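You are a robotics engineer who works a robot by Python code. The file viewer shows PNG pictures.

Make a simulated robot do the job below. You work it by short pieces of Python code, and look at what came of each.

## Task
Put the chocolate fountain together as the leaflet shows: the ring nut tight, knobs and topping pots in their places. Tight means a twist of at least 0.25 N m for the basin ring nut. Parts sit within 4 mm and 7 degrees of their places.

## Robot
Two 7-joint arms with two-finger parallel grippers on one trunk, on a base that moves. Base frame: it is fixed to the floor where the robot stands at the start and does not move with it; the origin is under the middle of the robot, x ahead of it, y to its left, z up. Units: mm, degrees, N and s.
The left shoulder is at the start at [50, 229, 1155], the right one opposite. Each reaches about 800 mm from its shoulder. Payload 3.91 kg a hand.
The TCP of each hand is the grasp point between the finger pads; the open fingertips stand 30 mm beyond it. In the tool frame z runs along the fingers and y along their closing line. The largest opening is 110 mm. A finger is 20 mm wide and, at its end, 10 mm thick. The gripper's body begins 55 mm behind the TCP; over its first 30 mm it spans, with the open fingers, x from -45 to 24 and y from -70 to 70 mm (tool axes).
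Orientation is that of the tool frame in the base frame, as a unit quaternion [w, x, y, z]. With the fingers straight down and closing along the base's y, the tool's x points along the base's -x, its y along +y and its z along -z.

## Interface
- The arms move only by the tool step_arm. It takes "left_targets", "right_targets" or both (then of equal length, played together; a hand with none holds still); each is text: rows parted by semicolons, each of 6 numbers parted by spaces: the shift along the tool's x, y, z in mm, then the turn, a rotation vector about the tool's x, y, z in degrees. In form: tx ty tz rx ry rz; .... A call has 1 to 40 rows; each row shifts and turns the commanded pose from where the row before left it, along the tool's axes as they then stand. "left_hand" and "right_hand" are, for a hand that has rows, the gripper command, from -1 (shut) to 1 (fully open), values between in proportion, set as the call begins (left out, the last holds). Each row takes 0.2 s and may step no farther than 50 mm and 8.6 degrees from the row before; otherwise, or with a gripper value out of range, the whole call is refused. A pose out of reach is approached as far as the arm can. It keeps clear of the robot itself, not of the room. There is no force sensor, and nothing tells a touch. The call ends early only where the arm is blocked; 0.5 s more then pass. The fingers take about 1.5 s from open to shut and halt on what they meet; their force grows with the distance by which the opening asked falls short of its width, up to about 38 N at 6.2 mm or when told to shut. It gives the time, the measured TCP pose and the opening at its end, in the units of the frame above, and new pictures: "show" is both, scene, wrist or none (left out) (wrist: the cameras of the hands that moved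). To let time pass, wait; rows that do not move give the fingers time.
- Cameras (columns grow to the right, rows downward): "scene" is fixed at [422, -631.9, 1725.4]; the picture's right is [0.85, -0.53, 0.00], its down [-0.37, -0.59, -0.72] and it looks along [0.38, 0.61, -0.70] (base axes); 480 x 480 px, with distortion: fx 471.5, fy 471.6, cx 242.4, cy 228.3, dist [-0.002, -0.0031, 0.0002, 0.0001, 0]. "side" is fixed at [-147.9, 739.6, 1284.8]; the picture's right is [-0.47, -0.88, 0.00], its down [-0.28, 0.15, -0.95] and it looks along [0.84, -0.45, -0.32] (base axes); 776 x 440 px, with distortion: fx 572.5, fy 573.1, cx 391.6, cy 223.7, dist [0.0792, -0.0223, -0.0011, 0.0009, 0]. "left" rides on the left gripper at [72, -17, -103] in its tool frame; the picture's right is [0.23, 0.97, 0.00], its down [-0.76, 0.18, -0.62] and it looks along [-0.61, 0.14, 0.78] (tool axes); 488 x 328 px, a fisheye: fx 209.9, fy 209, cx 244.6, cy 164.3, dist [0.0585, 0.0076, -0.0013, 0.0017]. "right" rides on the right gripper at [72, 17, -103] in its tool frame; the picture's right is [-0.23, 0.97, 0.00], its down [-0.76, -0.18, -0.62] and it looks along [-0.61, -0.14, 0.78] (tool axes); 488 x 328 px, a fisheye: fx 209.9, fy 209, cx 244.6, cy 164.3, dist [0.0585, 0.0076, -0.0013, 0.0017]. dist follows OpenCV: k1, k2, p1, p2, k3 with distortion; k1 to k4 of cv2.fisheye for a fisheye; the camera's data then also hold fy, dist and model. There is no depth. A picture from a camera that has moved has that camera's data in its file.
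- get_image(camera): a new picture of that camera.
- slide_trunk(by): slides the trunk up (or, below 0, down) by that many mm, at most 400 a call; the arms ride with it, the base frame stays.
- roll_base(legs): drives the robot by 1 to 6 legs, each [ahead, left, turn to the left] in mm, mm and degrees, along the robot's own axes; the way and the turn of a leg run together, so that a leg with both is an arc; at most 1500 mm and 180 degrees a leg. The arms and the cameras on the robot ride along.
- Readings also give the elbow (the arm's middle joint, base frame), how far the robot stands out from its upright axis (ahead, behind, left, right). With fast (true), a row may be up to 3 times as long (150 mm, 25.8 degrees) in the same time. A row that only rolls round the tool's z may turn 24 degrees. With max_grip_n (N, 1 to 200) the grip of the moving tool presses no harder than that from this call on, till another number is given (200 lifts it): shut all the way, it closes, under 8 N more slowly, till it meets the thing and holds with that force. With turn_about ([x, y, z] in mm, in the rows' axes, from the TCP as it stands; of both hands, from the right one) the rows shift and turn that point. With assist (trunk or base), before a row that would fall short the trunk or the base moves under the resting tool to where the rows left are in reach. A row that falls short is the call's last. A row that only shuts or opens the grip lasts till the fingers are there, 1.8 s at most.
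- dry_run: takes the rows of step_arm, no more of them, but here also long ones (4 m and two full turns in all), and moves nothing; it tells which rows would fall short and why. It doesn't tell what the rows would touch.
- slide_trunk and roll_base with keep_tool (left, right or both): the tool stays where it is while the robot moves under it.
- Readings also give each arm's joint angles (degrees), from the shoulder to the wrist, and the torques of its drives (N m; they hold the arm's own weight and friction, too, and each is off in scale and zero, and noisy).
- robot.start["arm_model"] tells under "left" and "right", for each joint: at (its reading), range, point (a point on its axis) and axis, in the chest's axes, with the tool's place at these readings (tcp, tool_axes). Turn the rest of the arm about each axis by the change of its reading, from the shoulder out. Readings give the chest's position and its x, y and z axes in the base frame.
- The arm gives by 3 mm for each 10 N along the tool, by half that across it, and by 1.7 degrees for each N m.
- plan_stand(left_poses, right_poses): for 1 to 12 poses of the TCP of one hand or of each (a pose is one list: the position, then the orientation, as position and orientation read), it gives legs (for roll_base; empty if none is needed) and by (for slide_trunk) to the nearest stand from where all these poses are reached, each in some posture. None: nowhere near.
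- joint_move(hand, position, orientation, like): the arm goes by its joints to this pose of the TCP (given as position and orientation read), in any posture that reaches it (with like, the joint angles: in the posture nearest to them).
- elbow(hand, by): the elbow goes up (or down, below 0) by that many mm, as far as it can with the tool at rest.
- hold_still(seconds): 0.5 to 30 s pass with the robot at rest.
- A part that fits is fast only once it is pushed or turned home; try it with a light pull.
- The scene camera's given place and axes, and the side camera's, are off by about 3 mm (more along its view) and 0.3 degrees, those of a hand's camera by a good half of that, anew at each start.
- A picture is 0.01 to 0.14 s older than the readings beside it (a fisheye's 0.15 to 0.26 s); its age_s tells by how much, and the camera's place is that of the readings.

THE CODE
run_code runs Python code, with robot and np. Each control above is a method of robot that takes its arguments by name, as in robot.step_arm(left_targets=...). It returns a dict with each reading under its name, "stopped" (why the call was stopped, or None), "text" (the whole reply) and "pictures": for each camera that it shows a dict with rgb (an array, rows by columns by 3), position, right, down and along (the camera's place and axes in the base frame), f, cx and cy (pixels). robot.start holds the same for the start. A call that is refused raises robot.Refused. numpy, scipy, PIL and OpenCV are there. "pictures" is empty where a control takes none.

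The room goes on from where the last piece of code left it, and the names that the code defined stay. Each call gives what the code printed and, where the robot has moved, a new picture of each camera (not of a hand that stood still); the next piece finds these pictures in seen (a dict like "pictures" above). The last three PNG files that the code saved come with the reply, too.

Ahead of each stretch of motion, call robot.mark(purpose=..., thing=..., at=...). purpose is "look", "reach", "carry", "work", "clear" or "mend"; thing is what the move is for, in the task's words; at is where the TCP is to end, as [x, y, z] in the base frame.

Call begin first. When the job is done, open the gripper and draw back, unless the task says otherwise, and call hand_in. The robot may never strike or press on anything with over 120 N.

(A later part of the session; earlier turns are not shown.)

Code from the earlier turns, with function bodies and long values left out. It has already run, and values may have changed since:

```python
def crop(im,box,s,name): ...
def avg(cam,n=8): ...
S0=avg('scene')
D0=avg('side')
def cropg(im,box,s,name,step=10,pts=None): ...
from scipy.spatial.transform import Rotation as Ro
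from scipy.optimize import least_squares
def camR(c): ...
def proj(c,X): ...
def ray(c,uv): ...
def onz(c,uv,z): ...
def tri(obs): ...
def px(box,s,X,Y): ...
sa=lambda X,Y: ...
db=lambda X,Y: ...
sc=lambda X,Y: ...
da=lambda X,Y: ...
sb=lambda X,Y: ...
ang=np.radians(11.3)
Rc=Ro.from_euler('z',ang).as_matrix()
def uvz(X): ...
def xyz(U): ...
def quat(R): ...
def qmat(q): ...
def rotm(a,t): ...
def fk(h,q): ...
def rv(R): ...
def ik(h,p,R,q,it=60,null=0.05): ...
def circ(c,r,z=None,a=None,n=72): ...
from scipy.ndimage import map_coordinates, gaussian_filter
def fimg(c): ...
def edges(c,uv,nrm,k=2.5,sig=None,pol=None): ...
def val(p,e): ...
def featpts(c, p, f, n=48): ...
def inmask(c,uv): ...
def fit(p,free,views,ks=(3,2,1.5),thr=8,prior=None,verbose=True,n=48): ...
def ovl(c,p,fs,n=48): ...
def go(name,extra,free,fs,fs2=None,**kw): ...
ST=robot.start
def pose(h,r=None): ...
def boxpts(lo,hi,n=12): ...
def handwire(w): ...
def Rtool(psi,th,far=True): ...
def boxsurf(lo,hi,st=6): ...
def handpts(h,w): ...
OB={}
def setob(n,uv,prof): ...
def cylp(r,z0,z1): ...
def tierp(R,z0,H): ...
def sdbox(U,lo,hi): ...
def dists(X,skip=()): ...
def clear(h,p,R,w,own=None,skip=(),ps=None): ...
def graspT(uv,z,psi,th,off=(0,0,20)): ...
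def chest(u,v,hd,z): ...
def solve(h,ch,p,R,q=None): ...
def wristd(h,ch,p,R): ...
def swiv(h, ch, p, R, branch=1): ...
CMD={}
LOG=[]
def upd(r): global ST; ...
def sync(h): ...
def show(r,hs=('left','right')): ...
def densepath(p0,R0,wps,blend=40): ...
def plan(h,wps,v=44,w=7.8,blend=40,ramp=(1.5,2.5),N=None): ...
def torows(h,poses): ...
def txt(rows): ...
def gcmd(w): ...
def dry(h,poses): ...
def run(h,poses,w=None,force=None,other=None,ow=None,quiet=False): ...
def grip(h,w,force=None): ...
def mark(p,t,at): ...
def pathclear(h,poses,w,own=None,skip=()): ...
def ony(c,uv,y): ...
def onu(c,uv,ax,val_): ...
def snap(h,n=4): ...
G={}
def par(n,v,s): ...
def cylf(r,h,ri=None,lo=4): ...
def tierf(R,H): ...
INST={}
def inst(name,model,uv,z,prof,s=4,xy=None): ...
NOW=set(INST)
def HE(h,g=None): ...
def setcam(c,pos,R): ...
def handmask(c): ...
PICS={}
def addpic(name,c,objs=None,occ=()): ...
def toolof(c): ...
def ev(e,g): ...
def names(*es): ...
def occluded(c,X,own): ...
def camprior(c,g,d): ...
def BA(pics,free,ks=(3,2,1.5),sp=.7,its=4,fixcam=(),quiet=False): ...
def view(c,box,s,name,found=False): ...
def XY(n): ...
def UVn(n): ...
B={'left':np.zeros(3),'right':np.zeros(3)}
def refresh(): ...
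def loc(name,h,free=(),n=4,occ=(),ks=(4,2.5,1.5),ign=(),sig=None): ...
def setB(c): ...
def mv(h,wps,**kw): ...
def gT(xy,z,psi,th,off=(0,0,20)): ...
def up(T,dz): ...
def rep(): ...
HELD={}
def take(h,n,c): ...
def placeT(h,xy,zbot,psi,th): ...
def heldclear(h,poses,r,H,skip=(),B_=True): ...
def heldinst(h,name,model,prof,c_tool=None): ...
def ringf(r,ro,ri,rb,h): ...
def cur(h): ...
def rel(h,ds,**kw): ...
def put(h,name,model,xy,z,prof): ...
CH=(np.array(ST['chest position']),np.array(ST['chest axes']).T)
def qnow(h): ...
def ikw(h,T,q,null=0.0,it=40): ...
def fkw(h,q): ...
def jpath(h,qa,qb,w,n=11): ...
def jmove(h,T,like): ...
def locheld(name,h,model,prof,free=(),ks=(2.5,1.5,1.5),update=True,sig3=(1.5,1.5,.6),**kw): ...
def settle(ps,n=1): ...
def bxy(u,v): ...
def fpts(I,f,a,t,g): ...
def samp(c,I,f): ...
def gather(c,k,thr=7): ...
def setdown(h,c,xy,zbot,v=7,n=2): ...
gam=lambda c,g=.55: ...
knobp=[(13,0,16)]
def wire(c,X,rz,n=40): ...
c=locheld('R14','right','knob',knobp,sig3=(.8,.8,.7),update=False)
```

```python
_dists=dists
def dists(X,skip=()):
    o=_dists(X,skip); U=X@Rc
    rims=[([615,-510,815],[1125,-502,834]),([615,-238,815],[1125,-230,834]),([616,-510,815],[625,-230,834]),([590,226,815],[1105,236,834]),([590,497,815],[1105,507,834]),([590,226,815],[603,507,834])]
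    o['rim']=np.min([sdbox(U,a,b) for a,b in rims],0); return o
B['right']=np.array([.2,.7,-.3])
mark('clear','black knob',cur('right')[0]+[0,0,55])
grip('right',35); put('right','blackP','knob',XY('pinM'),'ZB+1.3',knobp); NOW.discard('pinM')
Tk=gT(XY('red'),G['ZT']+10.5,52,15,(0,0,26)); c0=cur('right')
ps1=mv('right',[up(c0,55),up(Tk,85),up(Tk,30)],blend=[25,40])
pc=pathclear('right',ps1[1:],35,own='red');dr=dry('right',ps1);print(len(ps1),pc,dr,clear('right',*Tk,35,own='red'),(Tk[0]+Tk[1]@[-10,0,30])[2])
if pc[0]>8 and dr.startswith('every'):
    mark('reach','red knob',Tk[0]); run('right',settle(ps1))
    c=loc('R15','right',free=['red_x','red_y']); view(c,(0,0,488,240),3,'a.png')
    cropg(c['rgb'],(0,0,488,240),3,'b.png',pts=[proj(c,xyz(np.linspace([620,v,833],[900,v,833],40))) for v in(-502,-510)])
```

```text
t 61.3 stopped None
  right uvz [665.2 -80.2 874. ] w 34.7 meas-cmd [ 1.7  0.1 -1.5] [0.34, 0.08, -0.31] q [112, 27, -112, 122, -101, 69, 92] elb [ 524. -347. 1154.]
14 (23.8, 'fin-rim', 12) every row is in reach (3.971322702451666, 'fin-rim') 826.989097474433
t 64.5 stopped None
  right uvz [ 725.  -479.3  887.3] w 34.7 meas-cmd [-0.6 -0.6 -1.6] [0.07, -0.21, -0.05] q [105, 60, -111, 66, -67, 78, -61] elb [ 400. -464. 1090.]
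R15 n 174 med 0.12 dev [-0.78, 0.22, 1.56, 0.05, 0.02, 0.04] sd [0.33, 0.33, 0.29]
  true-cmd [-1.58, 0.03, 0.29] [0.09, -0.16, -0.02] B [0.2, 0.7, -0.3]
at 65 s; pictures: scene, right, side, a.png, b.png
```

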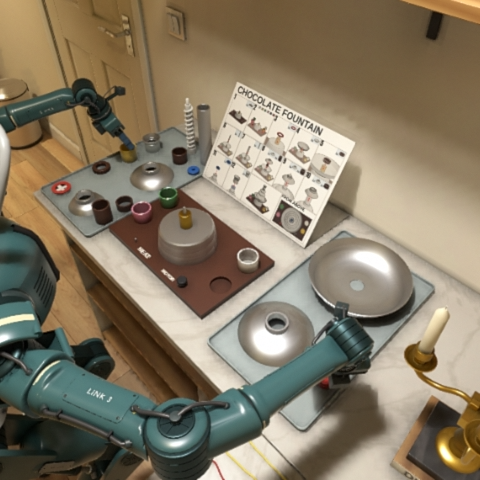

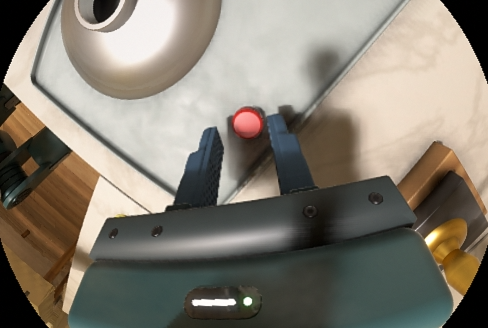

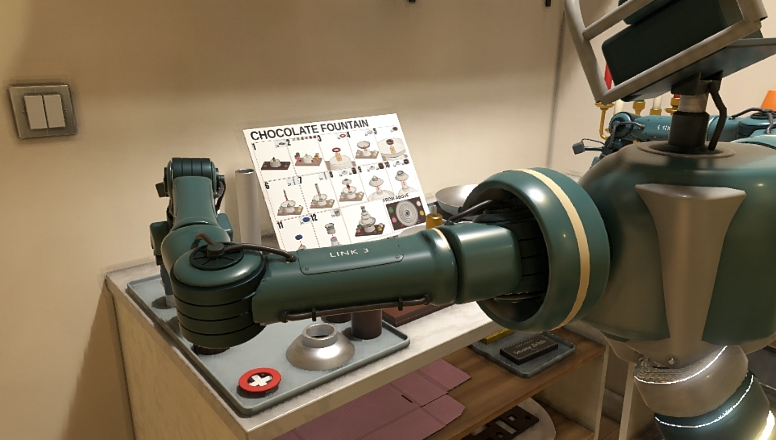

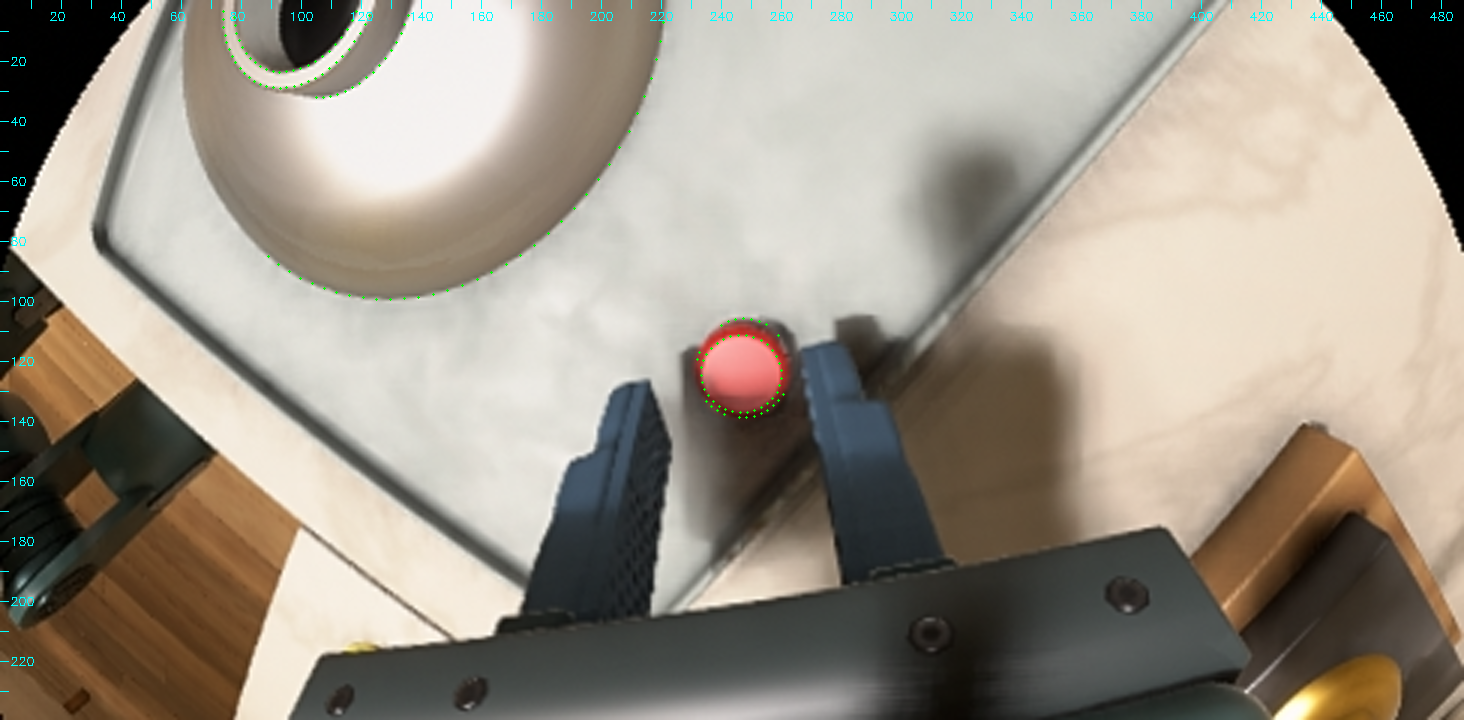

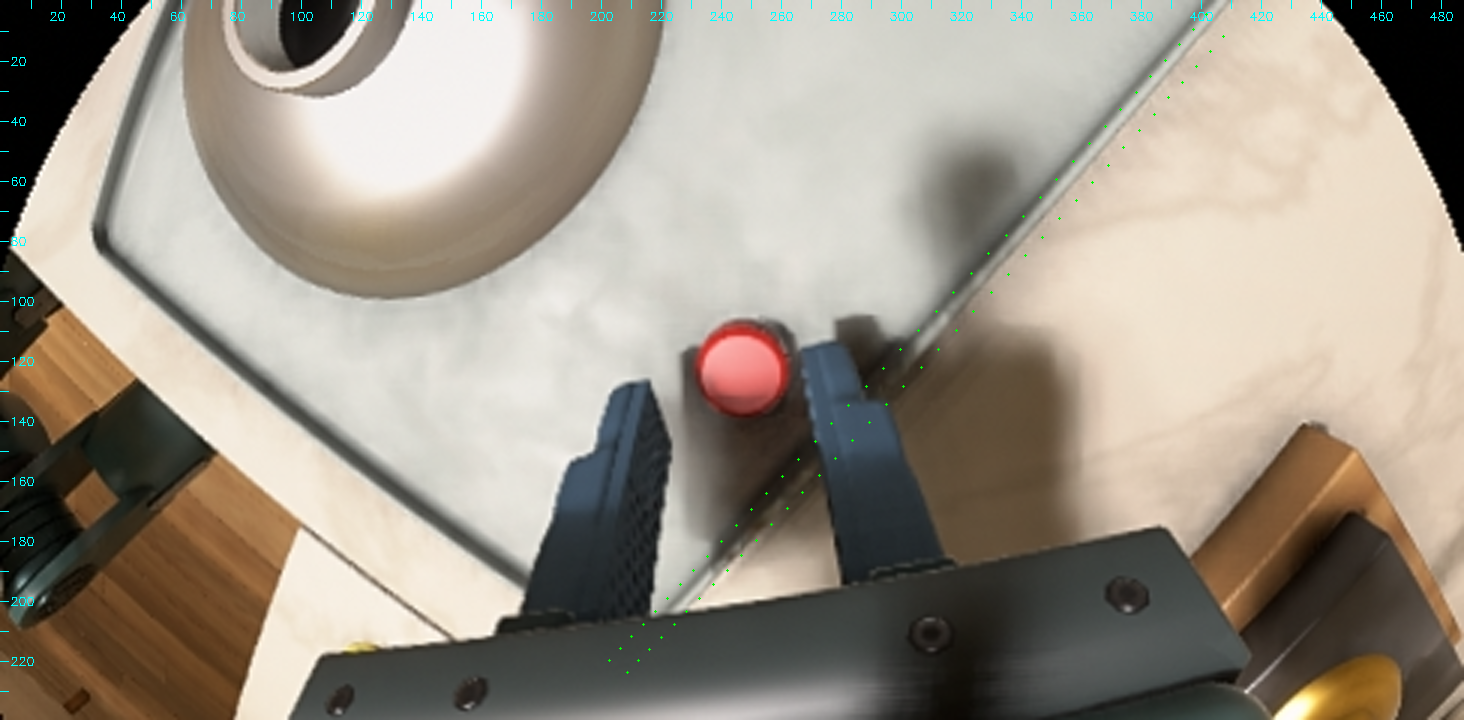

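```python
setB(c)
Tk=gT(XY('red'),G['ZT']+10.5,58,15,(0,0,26))
run('right',mv('right',[Tk],v=11,ramp=(1.5,2)))
grip('right',0,force=30)
tp,tR=cur('right'); HELD['right']=dict(n='red',o=tR.T@(np.r_[XY('red'),G['ZT']]-tp)); NOW.discard('red');OB.pop('red')
c=locheld('R16','right','knob',knobp,ks=(3,2,1.5),sig3=(1.5,1.5,.5),n=6)
tp,tR=toolof(c)
if abs(c['heldX'][2]-G['ZT'])>.15:
    par('HR16_z',G['ZT'],.02); BA(['R16'],['HR16_x','HR16_y'],ks=(2,1.5),fixcam=['R16'],quiet=True); c['heldX']=np.array([G['HR16'+a] for a in('_x','_y','_z')]); HELD['right']['o']=tR.T@(c['heldX']-tp); print(HELD)
cropg(gam(c,.8),(205,100,285,170),14,'b.png',pts=wire(c,c['heldX'],[(G['rk'],G['hk']),(G['rkt'],G['hkt'])]))
```

```text
t 65.8 stopped None
  right uvz [ 729.1 -478.1  856.5] w 34.7 meas-cmd [ 0.4  0.4 -1.8] [0.0, -0.2, -0.28] q [100, 58, -110, 63, -66, 76, -69] elb [ 408. -461. 1076.]
t 66.6 stopped None
  right uvz [ 729.2 -478.   856.6] w 24.6 meas-cmd [ 0.4  0.5 -1.7] [0.0, -0.2, -0.28] q [100, 58, -110, 63, -66, 76, -69] elb [ 408. -461. 1076.]
R16 n 46 med 0.07 dev [-1.03, -0.39, -0.41, -0.02, -0.0, 0.06] sd [0.34, 0.31, 0.34]
  true-cmd [-0.74, 0.22, -1.71] [0.07, -0.15, -0.19] B [-1.58, 0.03, 0.29]
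  held at uvz [731.04, -473.27, 821.25] in tool [-3.66, -0.07, 35.58] was [-2.72, 0.0, 36.14]
{'right': {'n': 'red', 'o': array([-2.9,  0.1, 34. ])}}
at 67 s; pictures: scene, right, side, b.png
```

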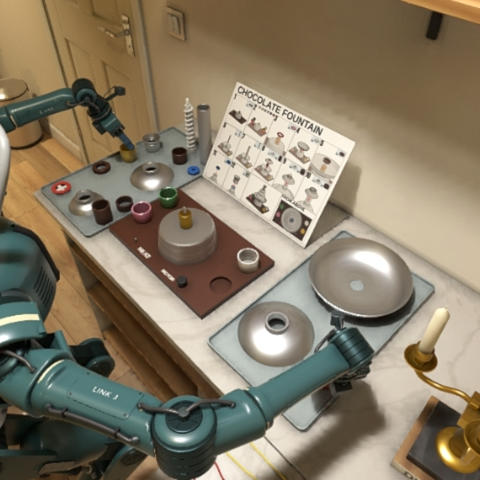

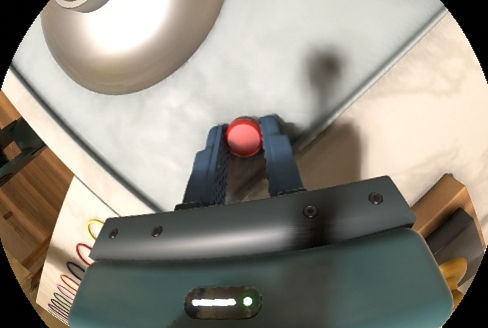

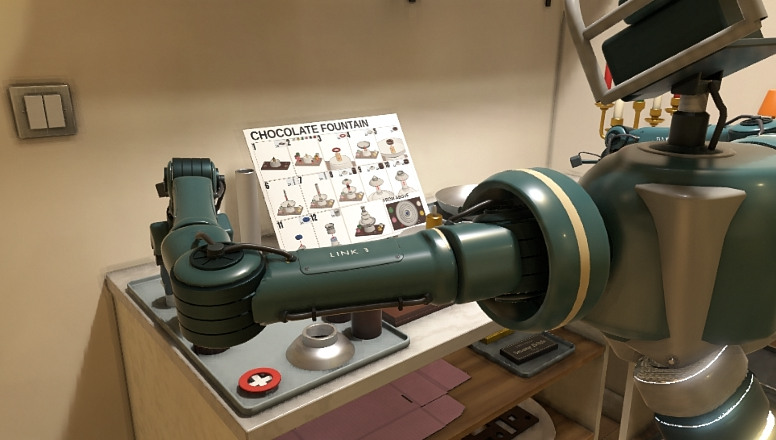

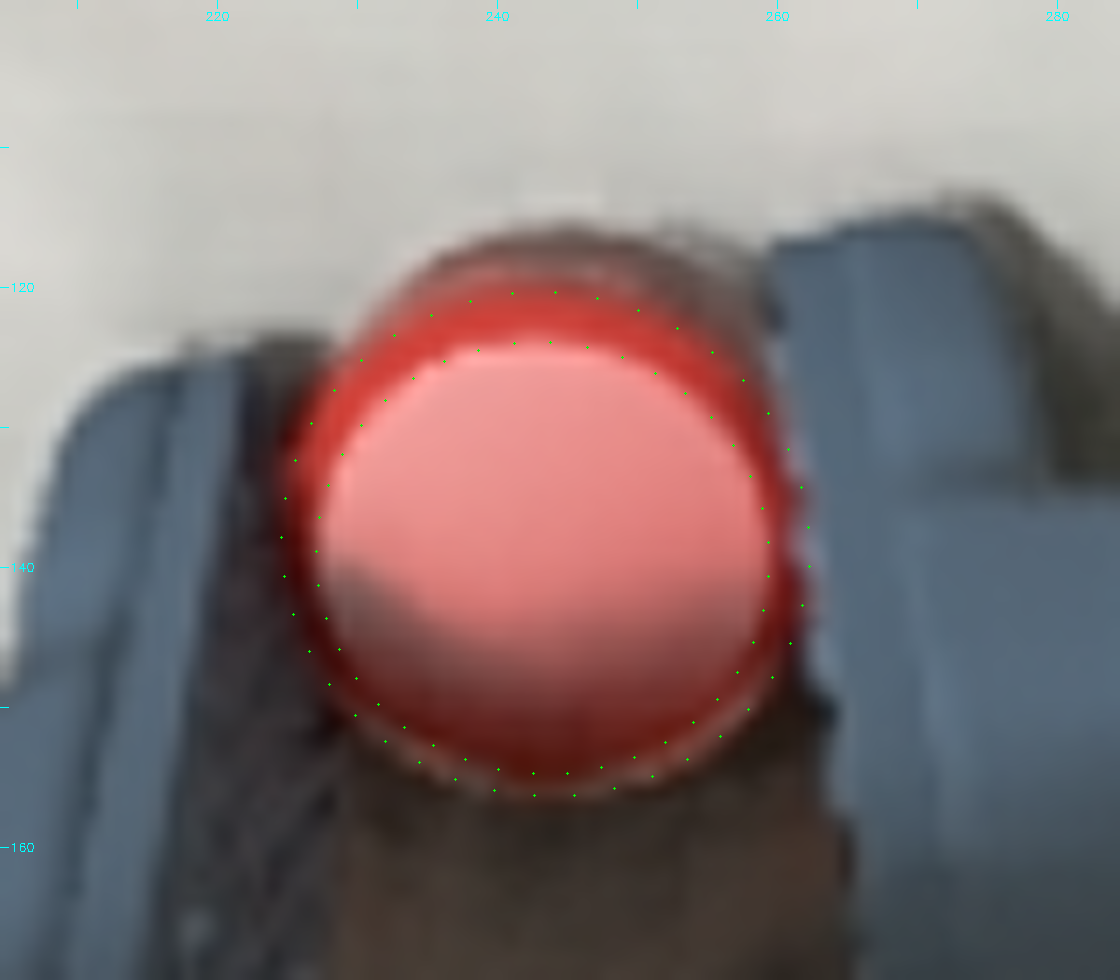

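```python
B['right']=np.array([-.3,.7,-.6])
T=placeT('right',XY('pinH'),G['zpin']+5,38,15); c0=cur('right')
mid=placeT('right',xyz([655,0,0])[:2],912,45,15)
ps=mv('right',[up(c0,72),mid,up(T,35),T],v=44,blend=[30,100,25])
pc=pathclear('right',ps[1:],25);hc=min(heldclear('right',ps[1:-2],13,17));dr=dry('right',ps); print(len(ps),pc,hc,dr)
if pc[0]>8 and hc[0]>8 and dr.startswith('every'):
    mark('carry','red knob',T[0]-[0,0,15])
    run('right',settle(ps,2))
    c=locheld('R17','right','knob',knobp,sig3=(.8,.8,.1),n=6); print('pin-held',XY('pinH')-c['heldX'][:2]); view(c,(0,0,488,240),3,'a.png')
```

```text
18 (12.1, 'fin-post', 12) (20.5, 'post', 12) every row is in reach
t 70.7 stopped None
  right uvz [668.6 111.6 886.6] w 25.0 meas-cmd [ 0.4  0.  -1.5] [0.08, -0.01, -0.04] q [112, -3, -107, 98, -81, 60, 50] elb [ 576. -198. 1166.]
R17 n 518 med 0.25 dev [0.24, 0.27, 1.08, -0.06, 0.09, -0.13] sd [0.17, 0.14, 0.07]
  true-cmd [0.95, 1.32, -0.1] [-0.02, 0.1, -0.2] B [-0.3, 0.7, -0.6]
  held at uvz [674.43, 116.13, 854.39] in tool [-2.85, 0.52, 34.04] was [-2.91, 0.15, 34.03]
pin-held [-1.5 -0.4]
at 71 s; pictures: scene, right, side, a.png
```

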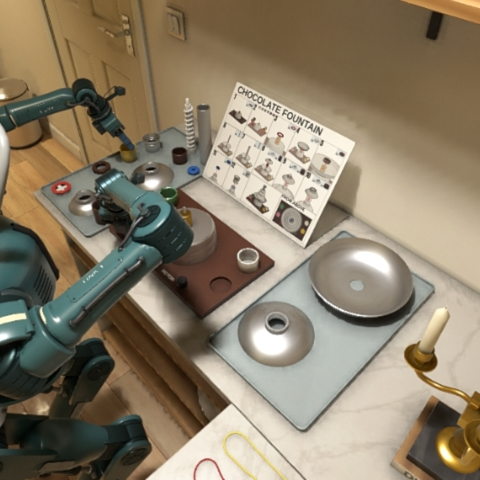

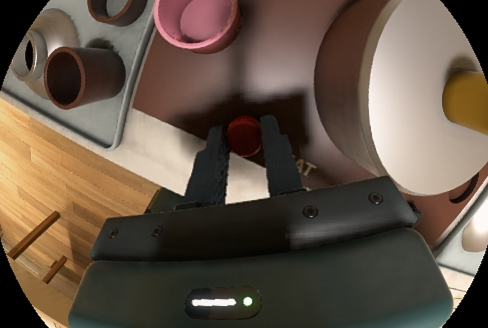

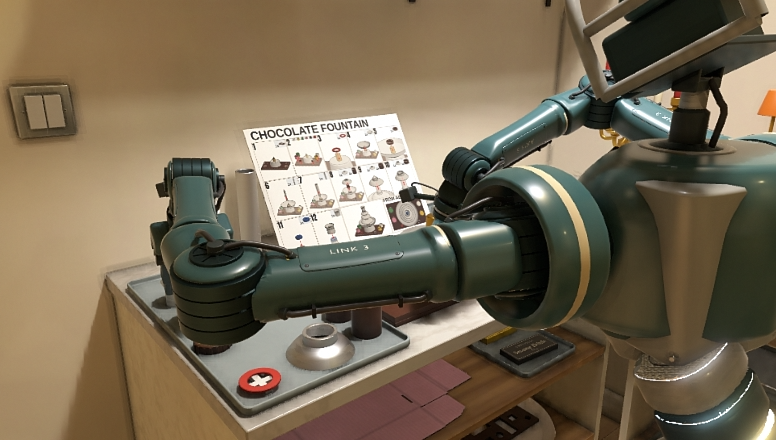

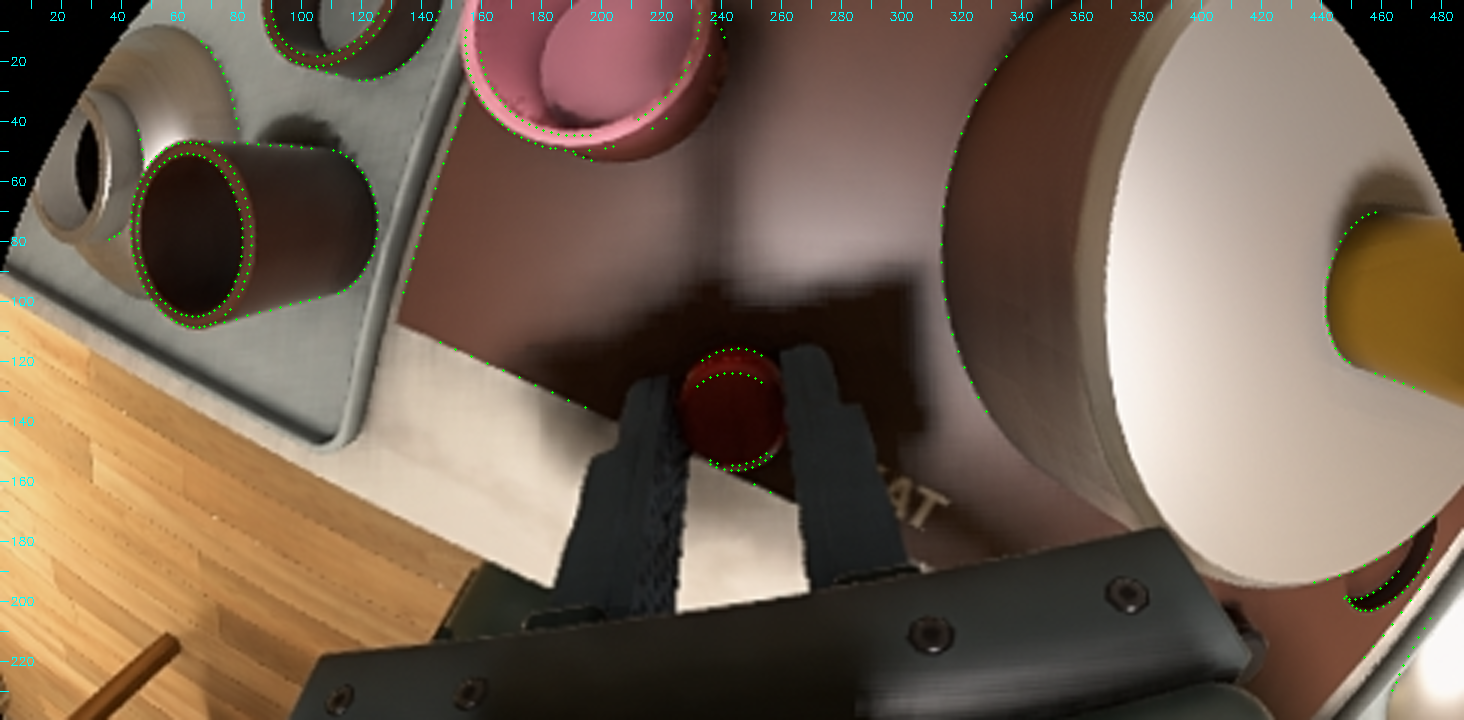

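```python
par('pinkP_z',G['ZB']-9,1.5); INST['pinkP']['z']='pinkP_z'
BA(['R17'],['pinkP_x','pinkP_y','pinkP_z','HR17_x','HR17_y'],ks=(3,2,1.5)); print('pink',XY('pinkP')-XY('hP'),G['pinkP_z']-G['ZB'])
HELD['right']['o']=np.array([-2.9,.25,34.0]); tp,tR=toolof(c); c['heldX']=tp+tR@HELD['right']['o']; print(XY('pinH')-c['heldX'][:2]); setB(c)
setdown('right',c,XY('pinH'),G['zpin']-4.5,v=5,n=1)
c=locheld('R18','right','knob',knobp,sig3=(.8,.8,.5),update=False); print('pin-held',XY('pinH')-c['heldX'][:2],c['heldX'][2]-G['ZB'],ST['right_joint torques'],LOG[-2][2]['right_joint torques'])
if c['heldX'][2]<G['zpin']-3:
    mark('work','red knob',cur('right')[0]-[0,0,6])
    run('right',settle(rel('right',[[0,0,G['ZB']+1.5-c['heldX'][2]-6.5]],v=5,ramp=(1,1.5)),1))
    c=locheld('R19','right','knob',knobp,sig3=(.8,.8,.7),update=False); print('pin-held',XY('pinH')-c['heldX'][:2],c['heldX'][2]-G['ZB'],ST['right_joint torques'])
view(c,(0,0,488,240),3,'a.png')
```

```text
R17 n 592 med 0.18 dev [0.17, 0.43, 1.07, -0.09, 0.05, -0.12] sd [0.19, 0.16, 0.07]
pink [-0.2 -0.4] -8.381090573110782
[-1.2 -0.7]
down [-1.2 -0.7] -10.0 (26.8, 'body-post', 3)
t 71.8 stopped None
  right uvz [668.2 112.6 877.7] w 25.0 meas-cmd [ 1.1  1.6 -0.4] [0.08, -0.01, -0.04] q [111, -3, -108, 98, -83, 59, 51] elb [ 579. -197. 1164.]
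R18 n 509 med 0.17 dev [-0.12, 0.2, 0.7, -0.06, 0.07, -0.13] sd [0.14, 0.12, 0.07]
  true-cmd [1.44, 1.52, 0.51] [0.01, 0.06, -0.2] B [0.88, 1.47, -0.11]
  held at uvz [673.58, 115.85, 845.17] in tool [-2.83, 0.47, 33.87] was [-2.9, 0.25, 34.0]
pin-held [-0.7  0. ] 7.500655899875483 [12.84, 2.09, 6.0, -2.21, -0.07, -0.13, -0.23] [12.79, 3.06, 5.97, -1.8, -0.07, -0.15, -0.25]
!!! time_s: 72.9
left_position: [759.5, 619.1, 912.9]
left_orientation: [-0.003, 0.976, 0.01, 0.217]
left_grip_width: 63.3
left_joint angles: [73.3, 80.6, -65.6, 90.6, -97.4, 73.4, 10.8]
left_joint torques: [7.82, 3.69, 6.14, 0.33, -0.03, -0.33, -0.02]
left_elbow: [383.0, 646.0, 1044.2]
right_position: [632.9, 240.4, 873.8]
right_orientation: [-0.055, 0.901, 0.412, 0.122]
right_grip_width: 25.0
right_joint angles: [110.9, -3.3, -108.5, 98.5, -83.5, 58.4, 51.1]
right_joint torques: [7.92, 0.29, 1.42, -0.11, 0.33, 0.01, -0.2]
right_elbow: [603.9, -79.9, 1160.9]
right joints allow a turn about the tool's z of: [120.0, -220.0]
trunk travel left (down, up): [-275.0, 228.0]
robot x, y, heading: [263.4, 110.0, -0.1]
stands out: [537.0, 295.0, 585.0, 295.0]
chest position: [264.0, 113.0, 1056.1]
chest axes: [[1.0, -0.0017, 0.0012], [0.0017, 1.0, 0.0006], [-0.0012, -0.0006, 1.0]]
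t 72.9 stopped None
  left uvz [866.1 458.3 912.9] w 63.3 meas-cmd [0.1 0.6 1. ] [0.09, -0.07, -0.11] q [73, 81, -66, 91, -97, 73, 11] elb [ 502.  558. 1044.]
  right uvz [667.7 111.7 873.8] w 25.0 meas-cmd [0.8 0.6 8.2] [0.24, -0.31, -0.16] q [111, -3, -108, 98, -84, 58, 51] elb [ 577. -197. 1161.]
Traceback (most recent call last):
  File "code55", line 9, in <module>
    run('right',settle(rel('right',[[0,0,G['ZB']+1.5-c['heldX'][2]-6.5]],v=5,ramp=(1,1.5)),1))
    ~~~^^^^^^^^^^^^^^^^^^^^^^^^^^^^^^^^^^^^^^^^^^^^^^^^^^^^^^^^^^^^^^^^^^^^^^^^^^^^^^^^^^^^^^^
  File "code13", line 65, in run
    print('!!!',r['text']); show(r); raise RuntimeError('stopped')
                                     ^^^^^^^^^^^^^^^^^^^^^^^^^^^^^
RuntimeError: stopped
at 73 s; pictures: scene, right, side
```

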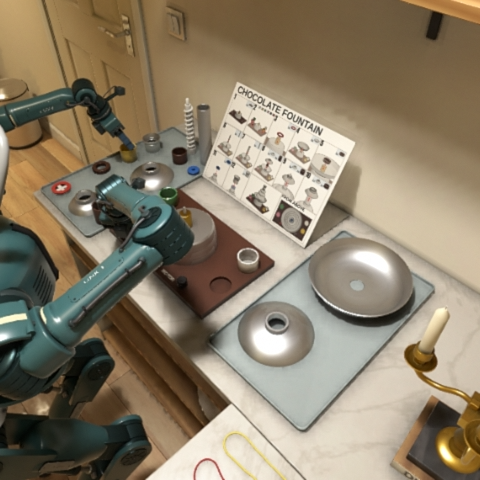

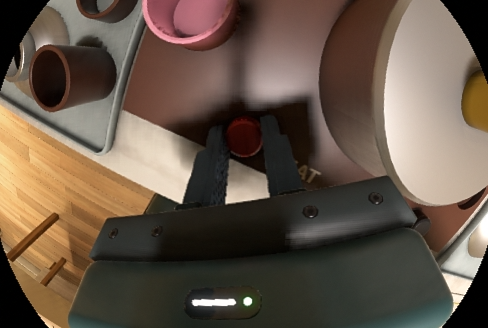

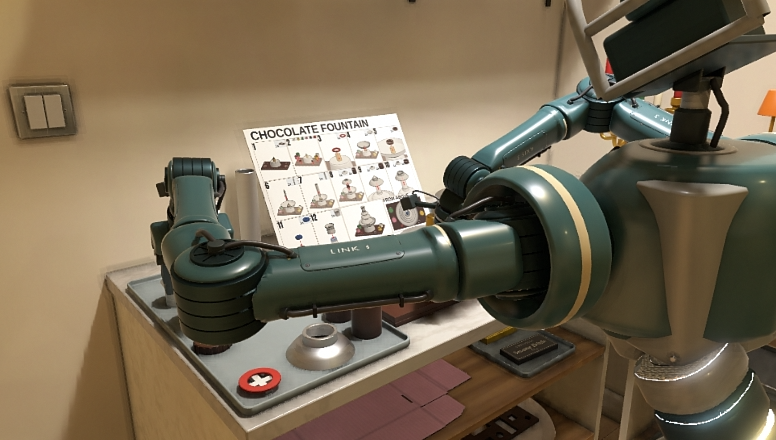

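```python
c=locheld('R19','right','knob',knobp,sig3=(.8,.8,.7),update=False); print('pin-held',XY('pinH')-c['heldX'][:2],c['heldX'][2]-G['ZB'],ST['right_joint torques'])
view(c,(0,0,488,240),3,'a.png')
# basin profile from the side and scene pictures
Xb=np.r_[XY('basin'),G['ZT']]
cropg(D0['rgb'],(425,178,535,230),12,'b.png',pts=wire(D0,Xb,[(122,43.5),(112,25),(95,10),(70,0)],n=120))
```

```text
R19 n 460 med 0.16 dev [0.34, 0.46, -0.6, -0.11, 0.02, -0.04] sd [0.14, 0.12, 0.07]
  true-cmd [1.23, 1.29, 7.71] [0.2, -0.2, -0.21] B [0.88, 1.47, -0.11]
  held at uvz [673.28, 115.75, 839.92] in tool [-3.0, 0.33, 33.81] was [-2.9, 0.25, 34.0]
pin-held [-0.5  0.2] 2.251982098662438 [7.92, 0.29, 1.42, -0.11, 0.33, 0.01, -0.2]
at 73 s; pictures: a.png, b.png
```

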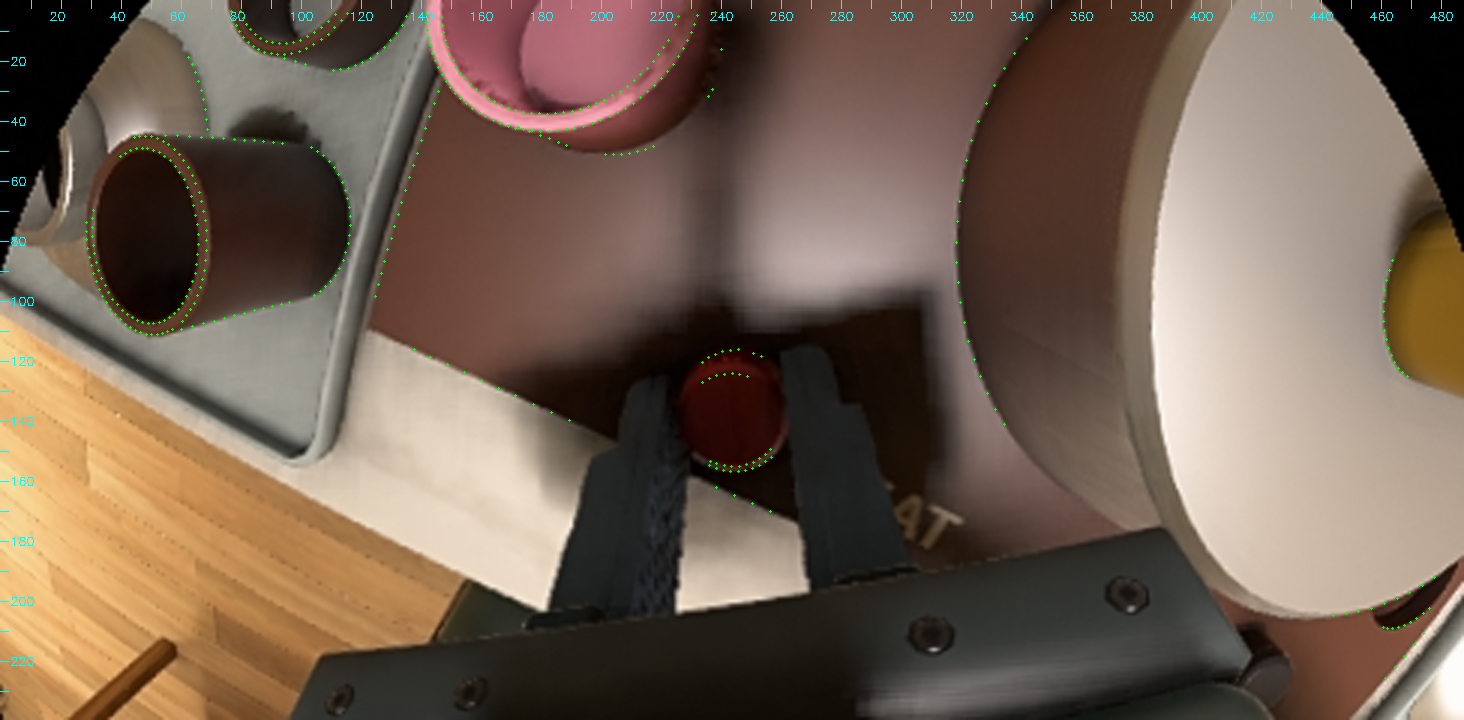

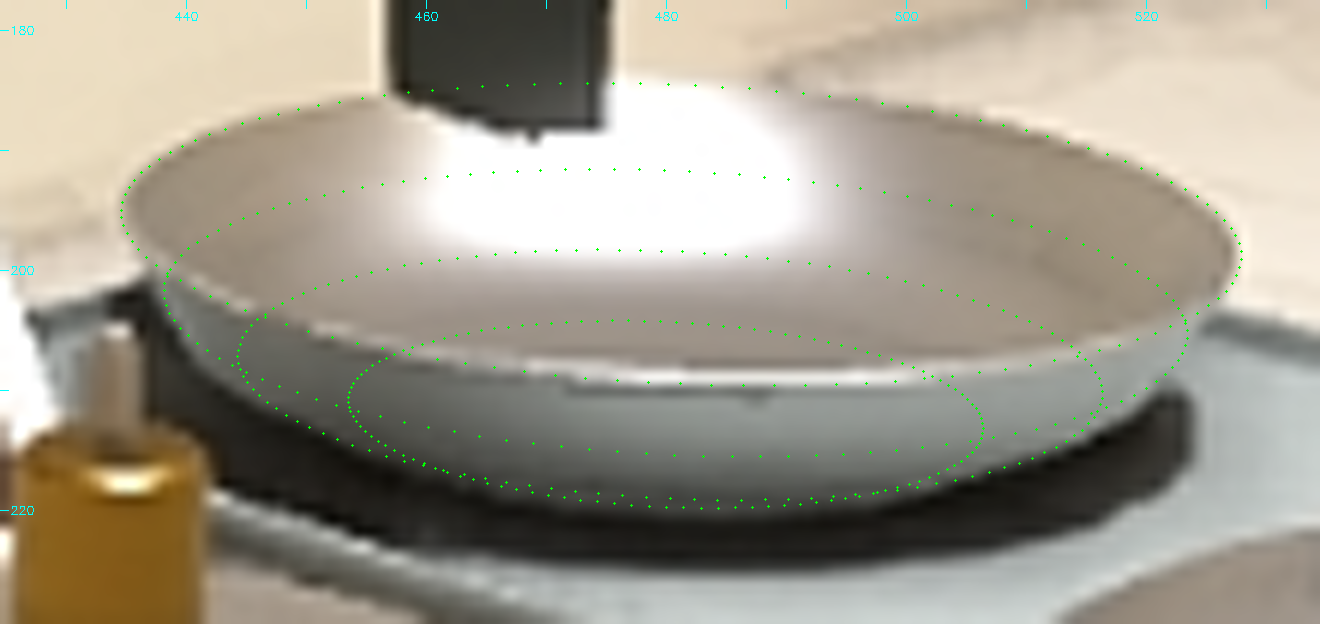

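```python
def run(h,poses,w=None,force=None,other=None,ow=None,quiet=False,tol=8):
    o='left' if h=='right' else 'right'
    if other is not None:
        n=max(len(poses),len(other)); poses=poses+[poses[-1]]*(n-len(poses)); other=other+[other[-1]]*(n-len(other))
    for i in range(0,len(poses),40):
        kw={h+'_targets':txt(torows(h,poses[i:i+40]))}
        if w is not None: kw[h+'_hand']=gcmd(w)
        if force is not None: kw['max_grip_n']=force
        if other is not None:
            kw[o+'_targets']=txt(torows(o,other[i:i+40]))
            if ow is not None: kw[o+'_hand']=gcmd(ow)
        r=upd(robot.step_arm(**kw)); CMD[h]=poses[i:i+40][-1]
        if other is not None: CMD[o]=other[i:i+40][-1]
        LOG.append((h,CMD[h],r))
        if r['stopped'] or np.linalg.norm(pose(h)[0]-CMD[h][0])>tol:
            print('!!!',r['text']); show(r); raise RuntimeError('stopped')
    if not quiet: show(r,(h,) if other is None else (h,o))
    return r
run('right',settle(rel('right',[[0,0,-5]],v=5,ramp=(1,1)),1),tol=20)
c=locheld('R20','right','knob',knobp,sig3=(.8,.8,.7),update=False); print('pin-held',XY('pinH')-c['heldX'][:2],c['heldX'][2]-G['ZB'],ST['right_joint torques'])
```

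```text
t 73.8 stopped None
  right uvz [667.6 111.7 873.8] w 25.0 meas-cmd [ 0.7  0.6 13.2] [0.5, -0.3, -0.29] q [111, -3, -109, 98, -84, 58, 51] elb [ 577. -195. 1157.]
R20 n 457 med 0.17 dev [0.44, 0.24, -0.51, -0.07, 0.01, -0.05] sd [0.15, 0.13, 0.07]
  true-cmd [1.16, 1.2, 12.67] [0.45, -0.36, -0.32] B [0.88, 1.47, -0.11]
  held at uvz [673.4, 115.75, 839.95] in tool [-2.95, 0.41, 33.78] was [-2.9, 0.25, 34.0]
pin-held [-0.6  0.2] 2.276847779975242 [4.07, -1.74, -1.53, 0.35, 0.29, -0.31, -0.26]
at 74 s; pictures: scene, side
```

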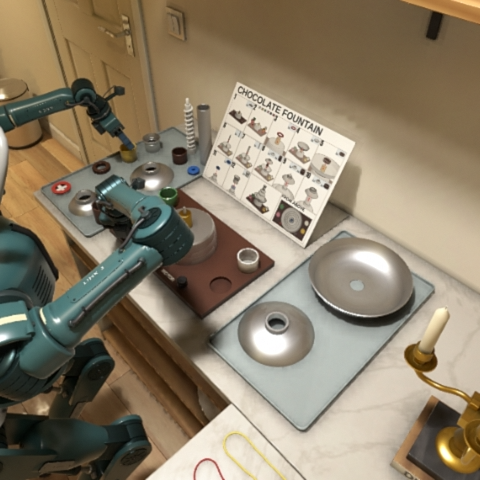

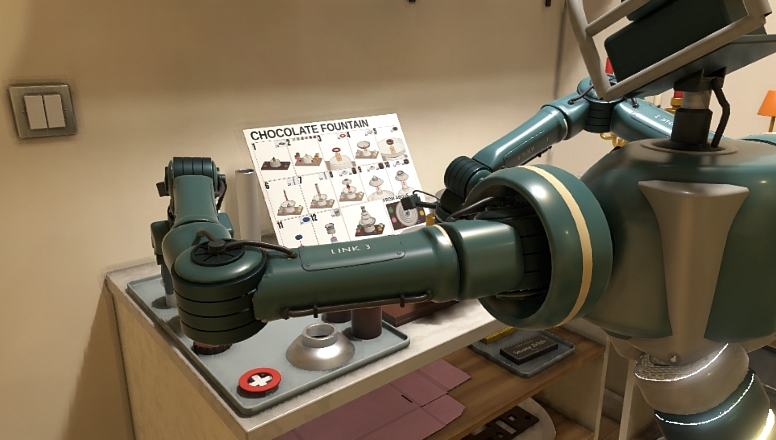

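```python
def enh(c,box,s,name,pts=None,k=6):
    f=c['f32'].mean(2); d=gaussian_filter(f,.8)-gaussian_filter(f,3); im=np.clip(128+k*d,0,255).astype(np.uint8); cropg(np.dstack([im]*3),box,s,name,pts=pts)
c7=PICS['R7']
enh(c7,(0,0,200,170),6,'a.png',k=25,pts=wire(c7,Xb,[(112,26),(95,10.5),(70,2)],n=120))
enh(S0,(300,228,420,325),10,'b.png',k=20,pts=wire(S0,Xb,[(112,26),(95,10.5),(70,2)],n=90))
cropg(PICS['R5']['rgb'],(370,0,488,130),8,'c.png',pts=wire(PICS['R5'],Xb,[(122.2,43.5),(112,25),(95,10)],n=240))
```

```text
at 74 s; pictures: a.png, b.png, c.png
```

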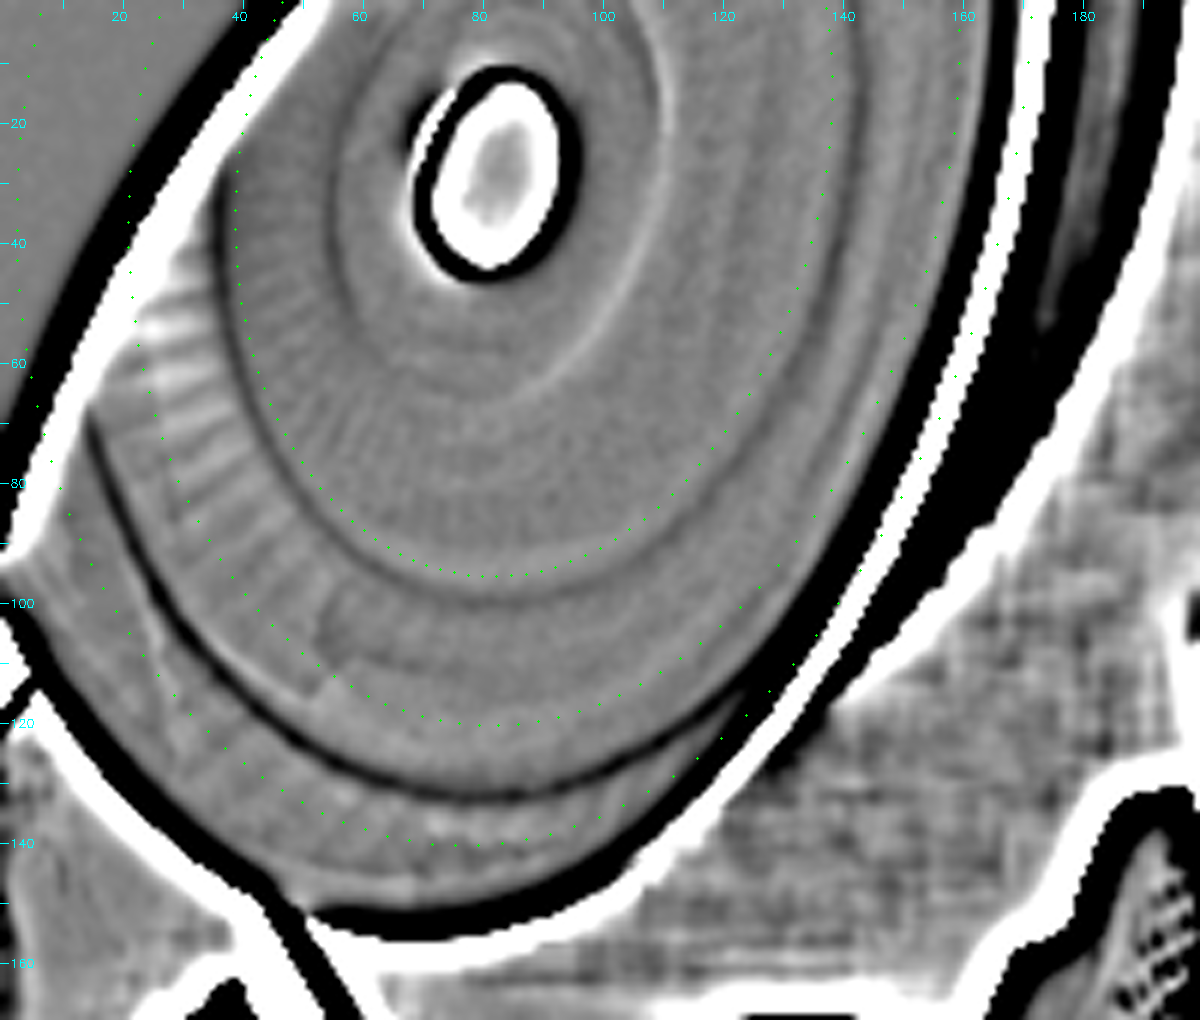

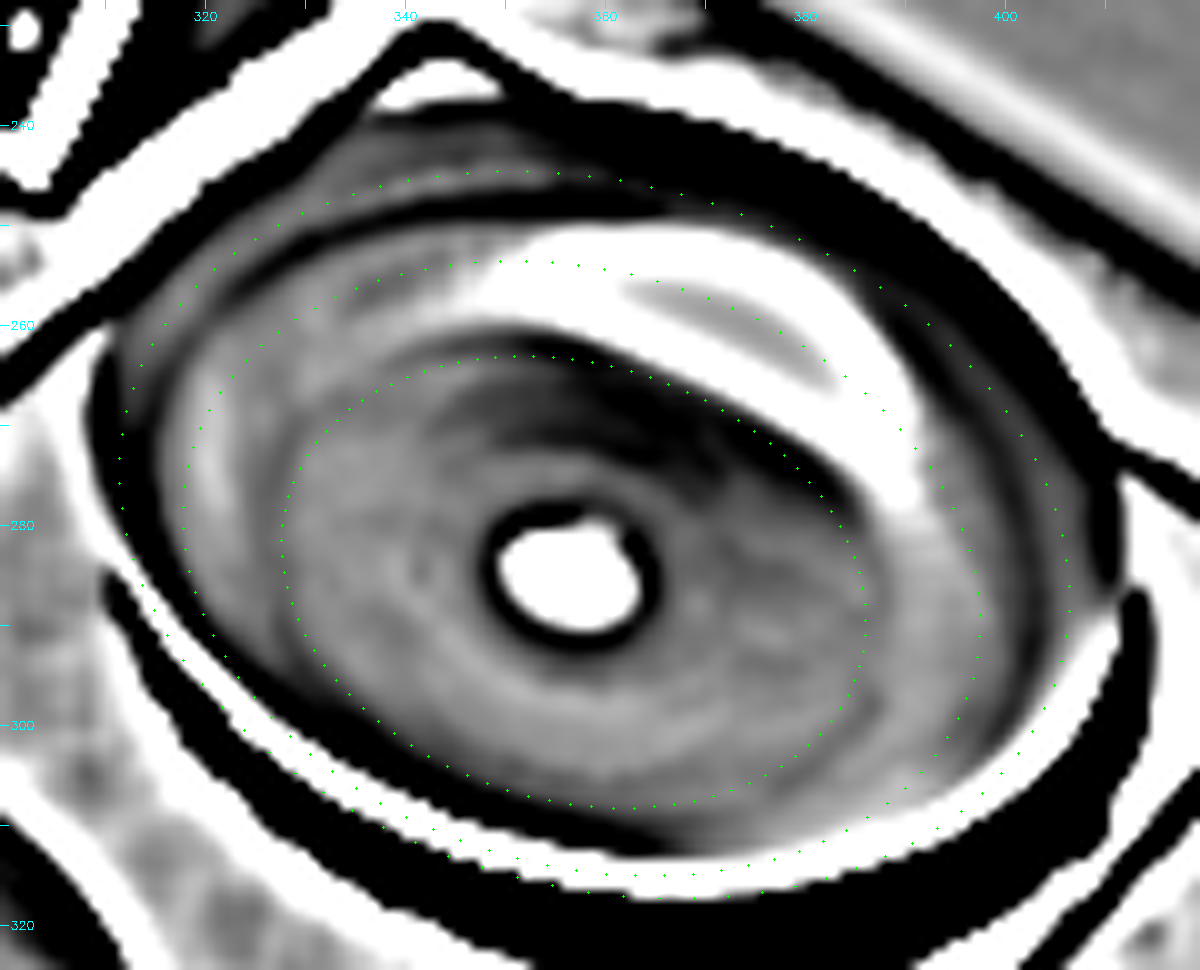

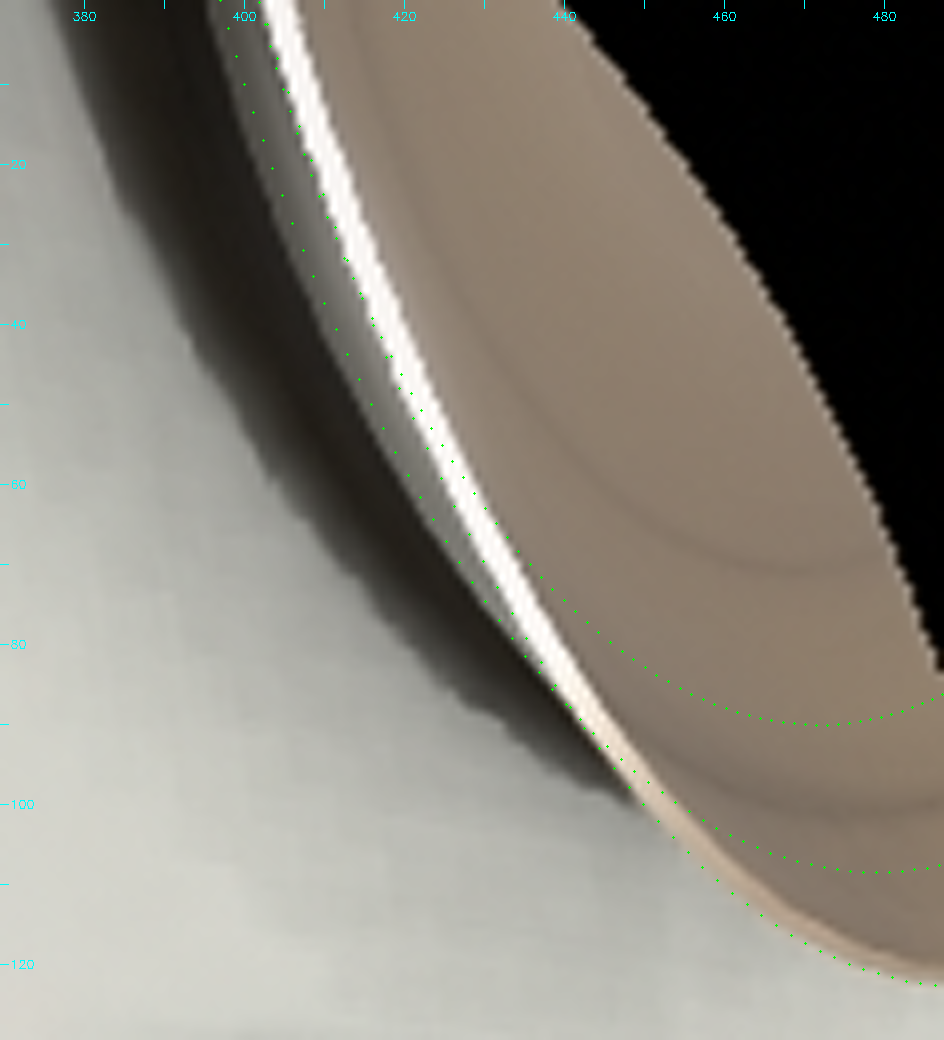

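```python
def fitring(obs,r0,z0):
    def res(x):
        o=[]
        for c_,pts in obs:
            U=proj(c_,circ(Xb+[0,0,x[1]],x[0],n=3000))
            o+=[np.linalg.norm(U-np.array(p_),axis=1).min() for p_ in pts]
        return o
    s=least_squares(res,[r0,z0],diff_step=.01); print(s.x,np.round(s.fun,1))
a6=lambda X,Y:px((0,0),6,X,Y); b10=lambda X,Y:px((300,228),10,X,Y); c8=lambda X,Y:px((370,0),8,X,Y)
fitring([(c7,[a6(92,430),a6(160,600),a6(290,735),a6(480,797),a6(700,715)]),(S0,[b10(250,280),b10(430,207),b10(960,370),b10(1033,600)]),(PICS['R5'],[c8(850,808),c8(740,780)])],105,19)
fitring([(c7,[a6(218,230),a6(265,445),a6(480,602),a6(680,540),a6(800,370),a6(860,100)]),(PICS['R5'],[c8(365,50),c8(480,340),c8(790,570)])],74,6)
fitring([(c7,[a6(335,200),a6(470,398),a6(668,130),a6(590,330),a6(385,40)])],35,3)
# silhouette of the outer crease
fitring([(PICS['R5'],[c8(208,5),c8(282,240),c8(400,470)]),(D0,[px((425,178),12,*p_) for p_ in[(178,325),(250,405),(1150,400),(1100,435)]])],106,16)
```

```text
[105.2  20.3] [0.8 0.1 0.4 0.1 1.  0.4 0.5 2.6 0.  0.6 0.7]
[75.4  2.1] [0.1 0.5 0.7 1.5 0.7 0.6 0.7 0.1 0.6]
[38.8  1.8] [0.3 0.1 0.7 0.7 0.1]
[106.8  16.2] [0.1 0.3 0.4 0.6 0.4 0.2 0.1]
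at 74 s; pictures: none, as the robot has not moved
```

```python
def Rrim(psi,th=30):
    R=Rtool(psi,th); return np.stack([R[:,1]*-1,R[:,0],R[:,2]],1) if False else R@Ro.from_euler('z',-90,degrees=True).as_matrix()
print(uvz(Rrim(15)[:,0]).round(2).tolist())
def rimT(xy,zb,psi,back=0):
    R=Rrim(psi); a=np.radians(psi)+ang
    return np.r_[np.array(xy)-120.8*np.array([np.cos(a),np.sin(a)]),zb+43.5]-(4+back)*R[:,2],R
for psi in (0,10,20,30):
    Tb=rimT(XY('basin'),G['ZT'],psi); print(psi,clear('right',*Tb,20,own='basin',skip=('basin',)),round(wristd('right',CH,*Tb)),swiv('right',CH,*Tb))
for psi in (10,25,40):
    for z in (907,975): Tb=rimT(XY('post'),z,psi); print('place',psi,z,clear('right',*Tb,20),swiv('right',CH,*Tb))
```

```text
[-0.26, 0.97, 0.0]
0 (23.87331073273752, 'body-tierL') 519 (np.float64(53.90387730915748), array([  85.,   45.,  -86.,   71., -102.,   61.,  -73.]), array([ 474., -421., 1036.]))
10 (36.72778250740714, 'fin-tierL') 537 (np.float64(53.75692424688437), array([ 84.,  45., -82.,  64., -94.,  61., -93.]), array([ 472., -422., 1030.]))
20 (51.71260806291892, 'fin-tierL') 562 (np.float64(50.743325138915345), array([  83.,   43.,  -78.,   54.,  -87.,   64., -114.]), array([ 482., -413., 1026.]))
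30 (49.82672564472145, 'body-candel') 593 (np.float64(33.41539644742051), array([  83.,   36.,  -75.,   35.,  -81.,   70., -136.]), array([ 510., -388., 1028.]))
place 10 907 (36.66378292895137, 'fin-post') (np.float64(18.71623073527247), array([ 106.,   21.,  -90.,  125., -104.,   82.,   -4.]), array([ 547., -320., 1136.]))
place 10 975 (93.06786642736314, 'fin-post') (np.float64(23.310544118164263), array([116.,  21., -86., 121., -92.,  83., -10.]), array([ 528., -320., 1183.]))
place 25 907 (36.647793544887676, 'fin-post') (np.float64(17.215735354505977), array([  96.,   31.,  -82.,  127., -105.,   81.,  -29.]), array([ 525., -370., 1084.]))
place 25 975 (93.04184919533962, 'fin-post') (np.float64(21.86852919743232), array([107.,  31., -79., 122., -93.,  82., -32.]), array([ 516., -366., 1136.]))
place 40 907 (36.68820691484921, 'fin-post') (np.float64(21.046186651845876), array([  87.,   38.,  -73.,  123., -100.,   79.,  -56.]), array([ 502., -397., 1046.]))
place 40 975 (93.10756150213025, 'fin-post') (np.float64(25.55836864744147), array([ 99.,  37., -73., 118., -89.,  81., -57.]), array([ 503., -392., 1097.]))
at 74 s; pictures: none, as the robot has not moved
```

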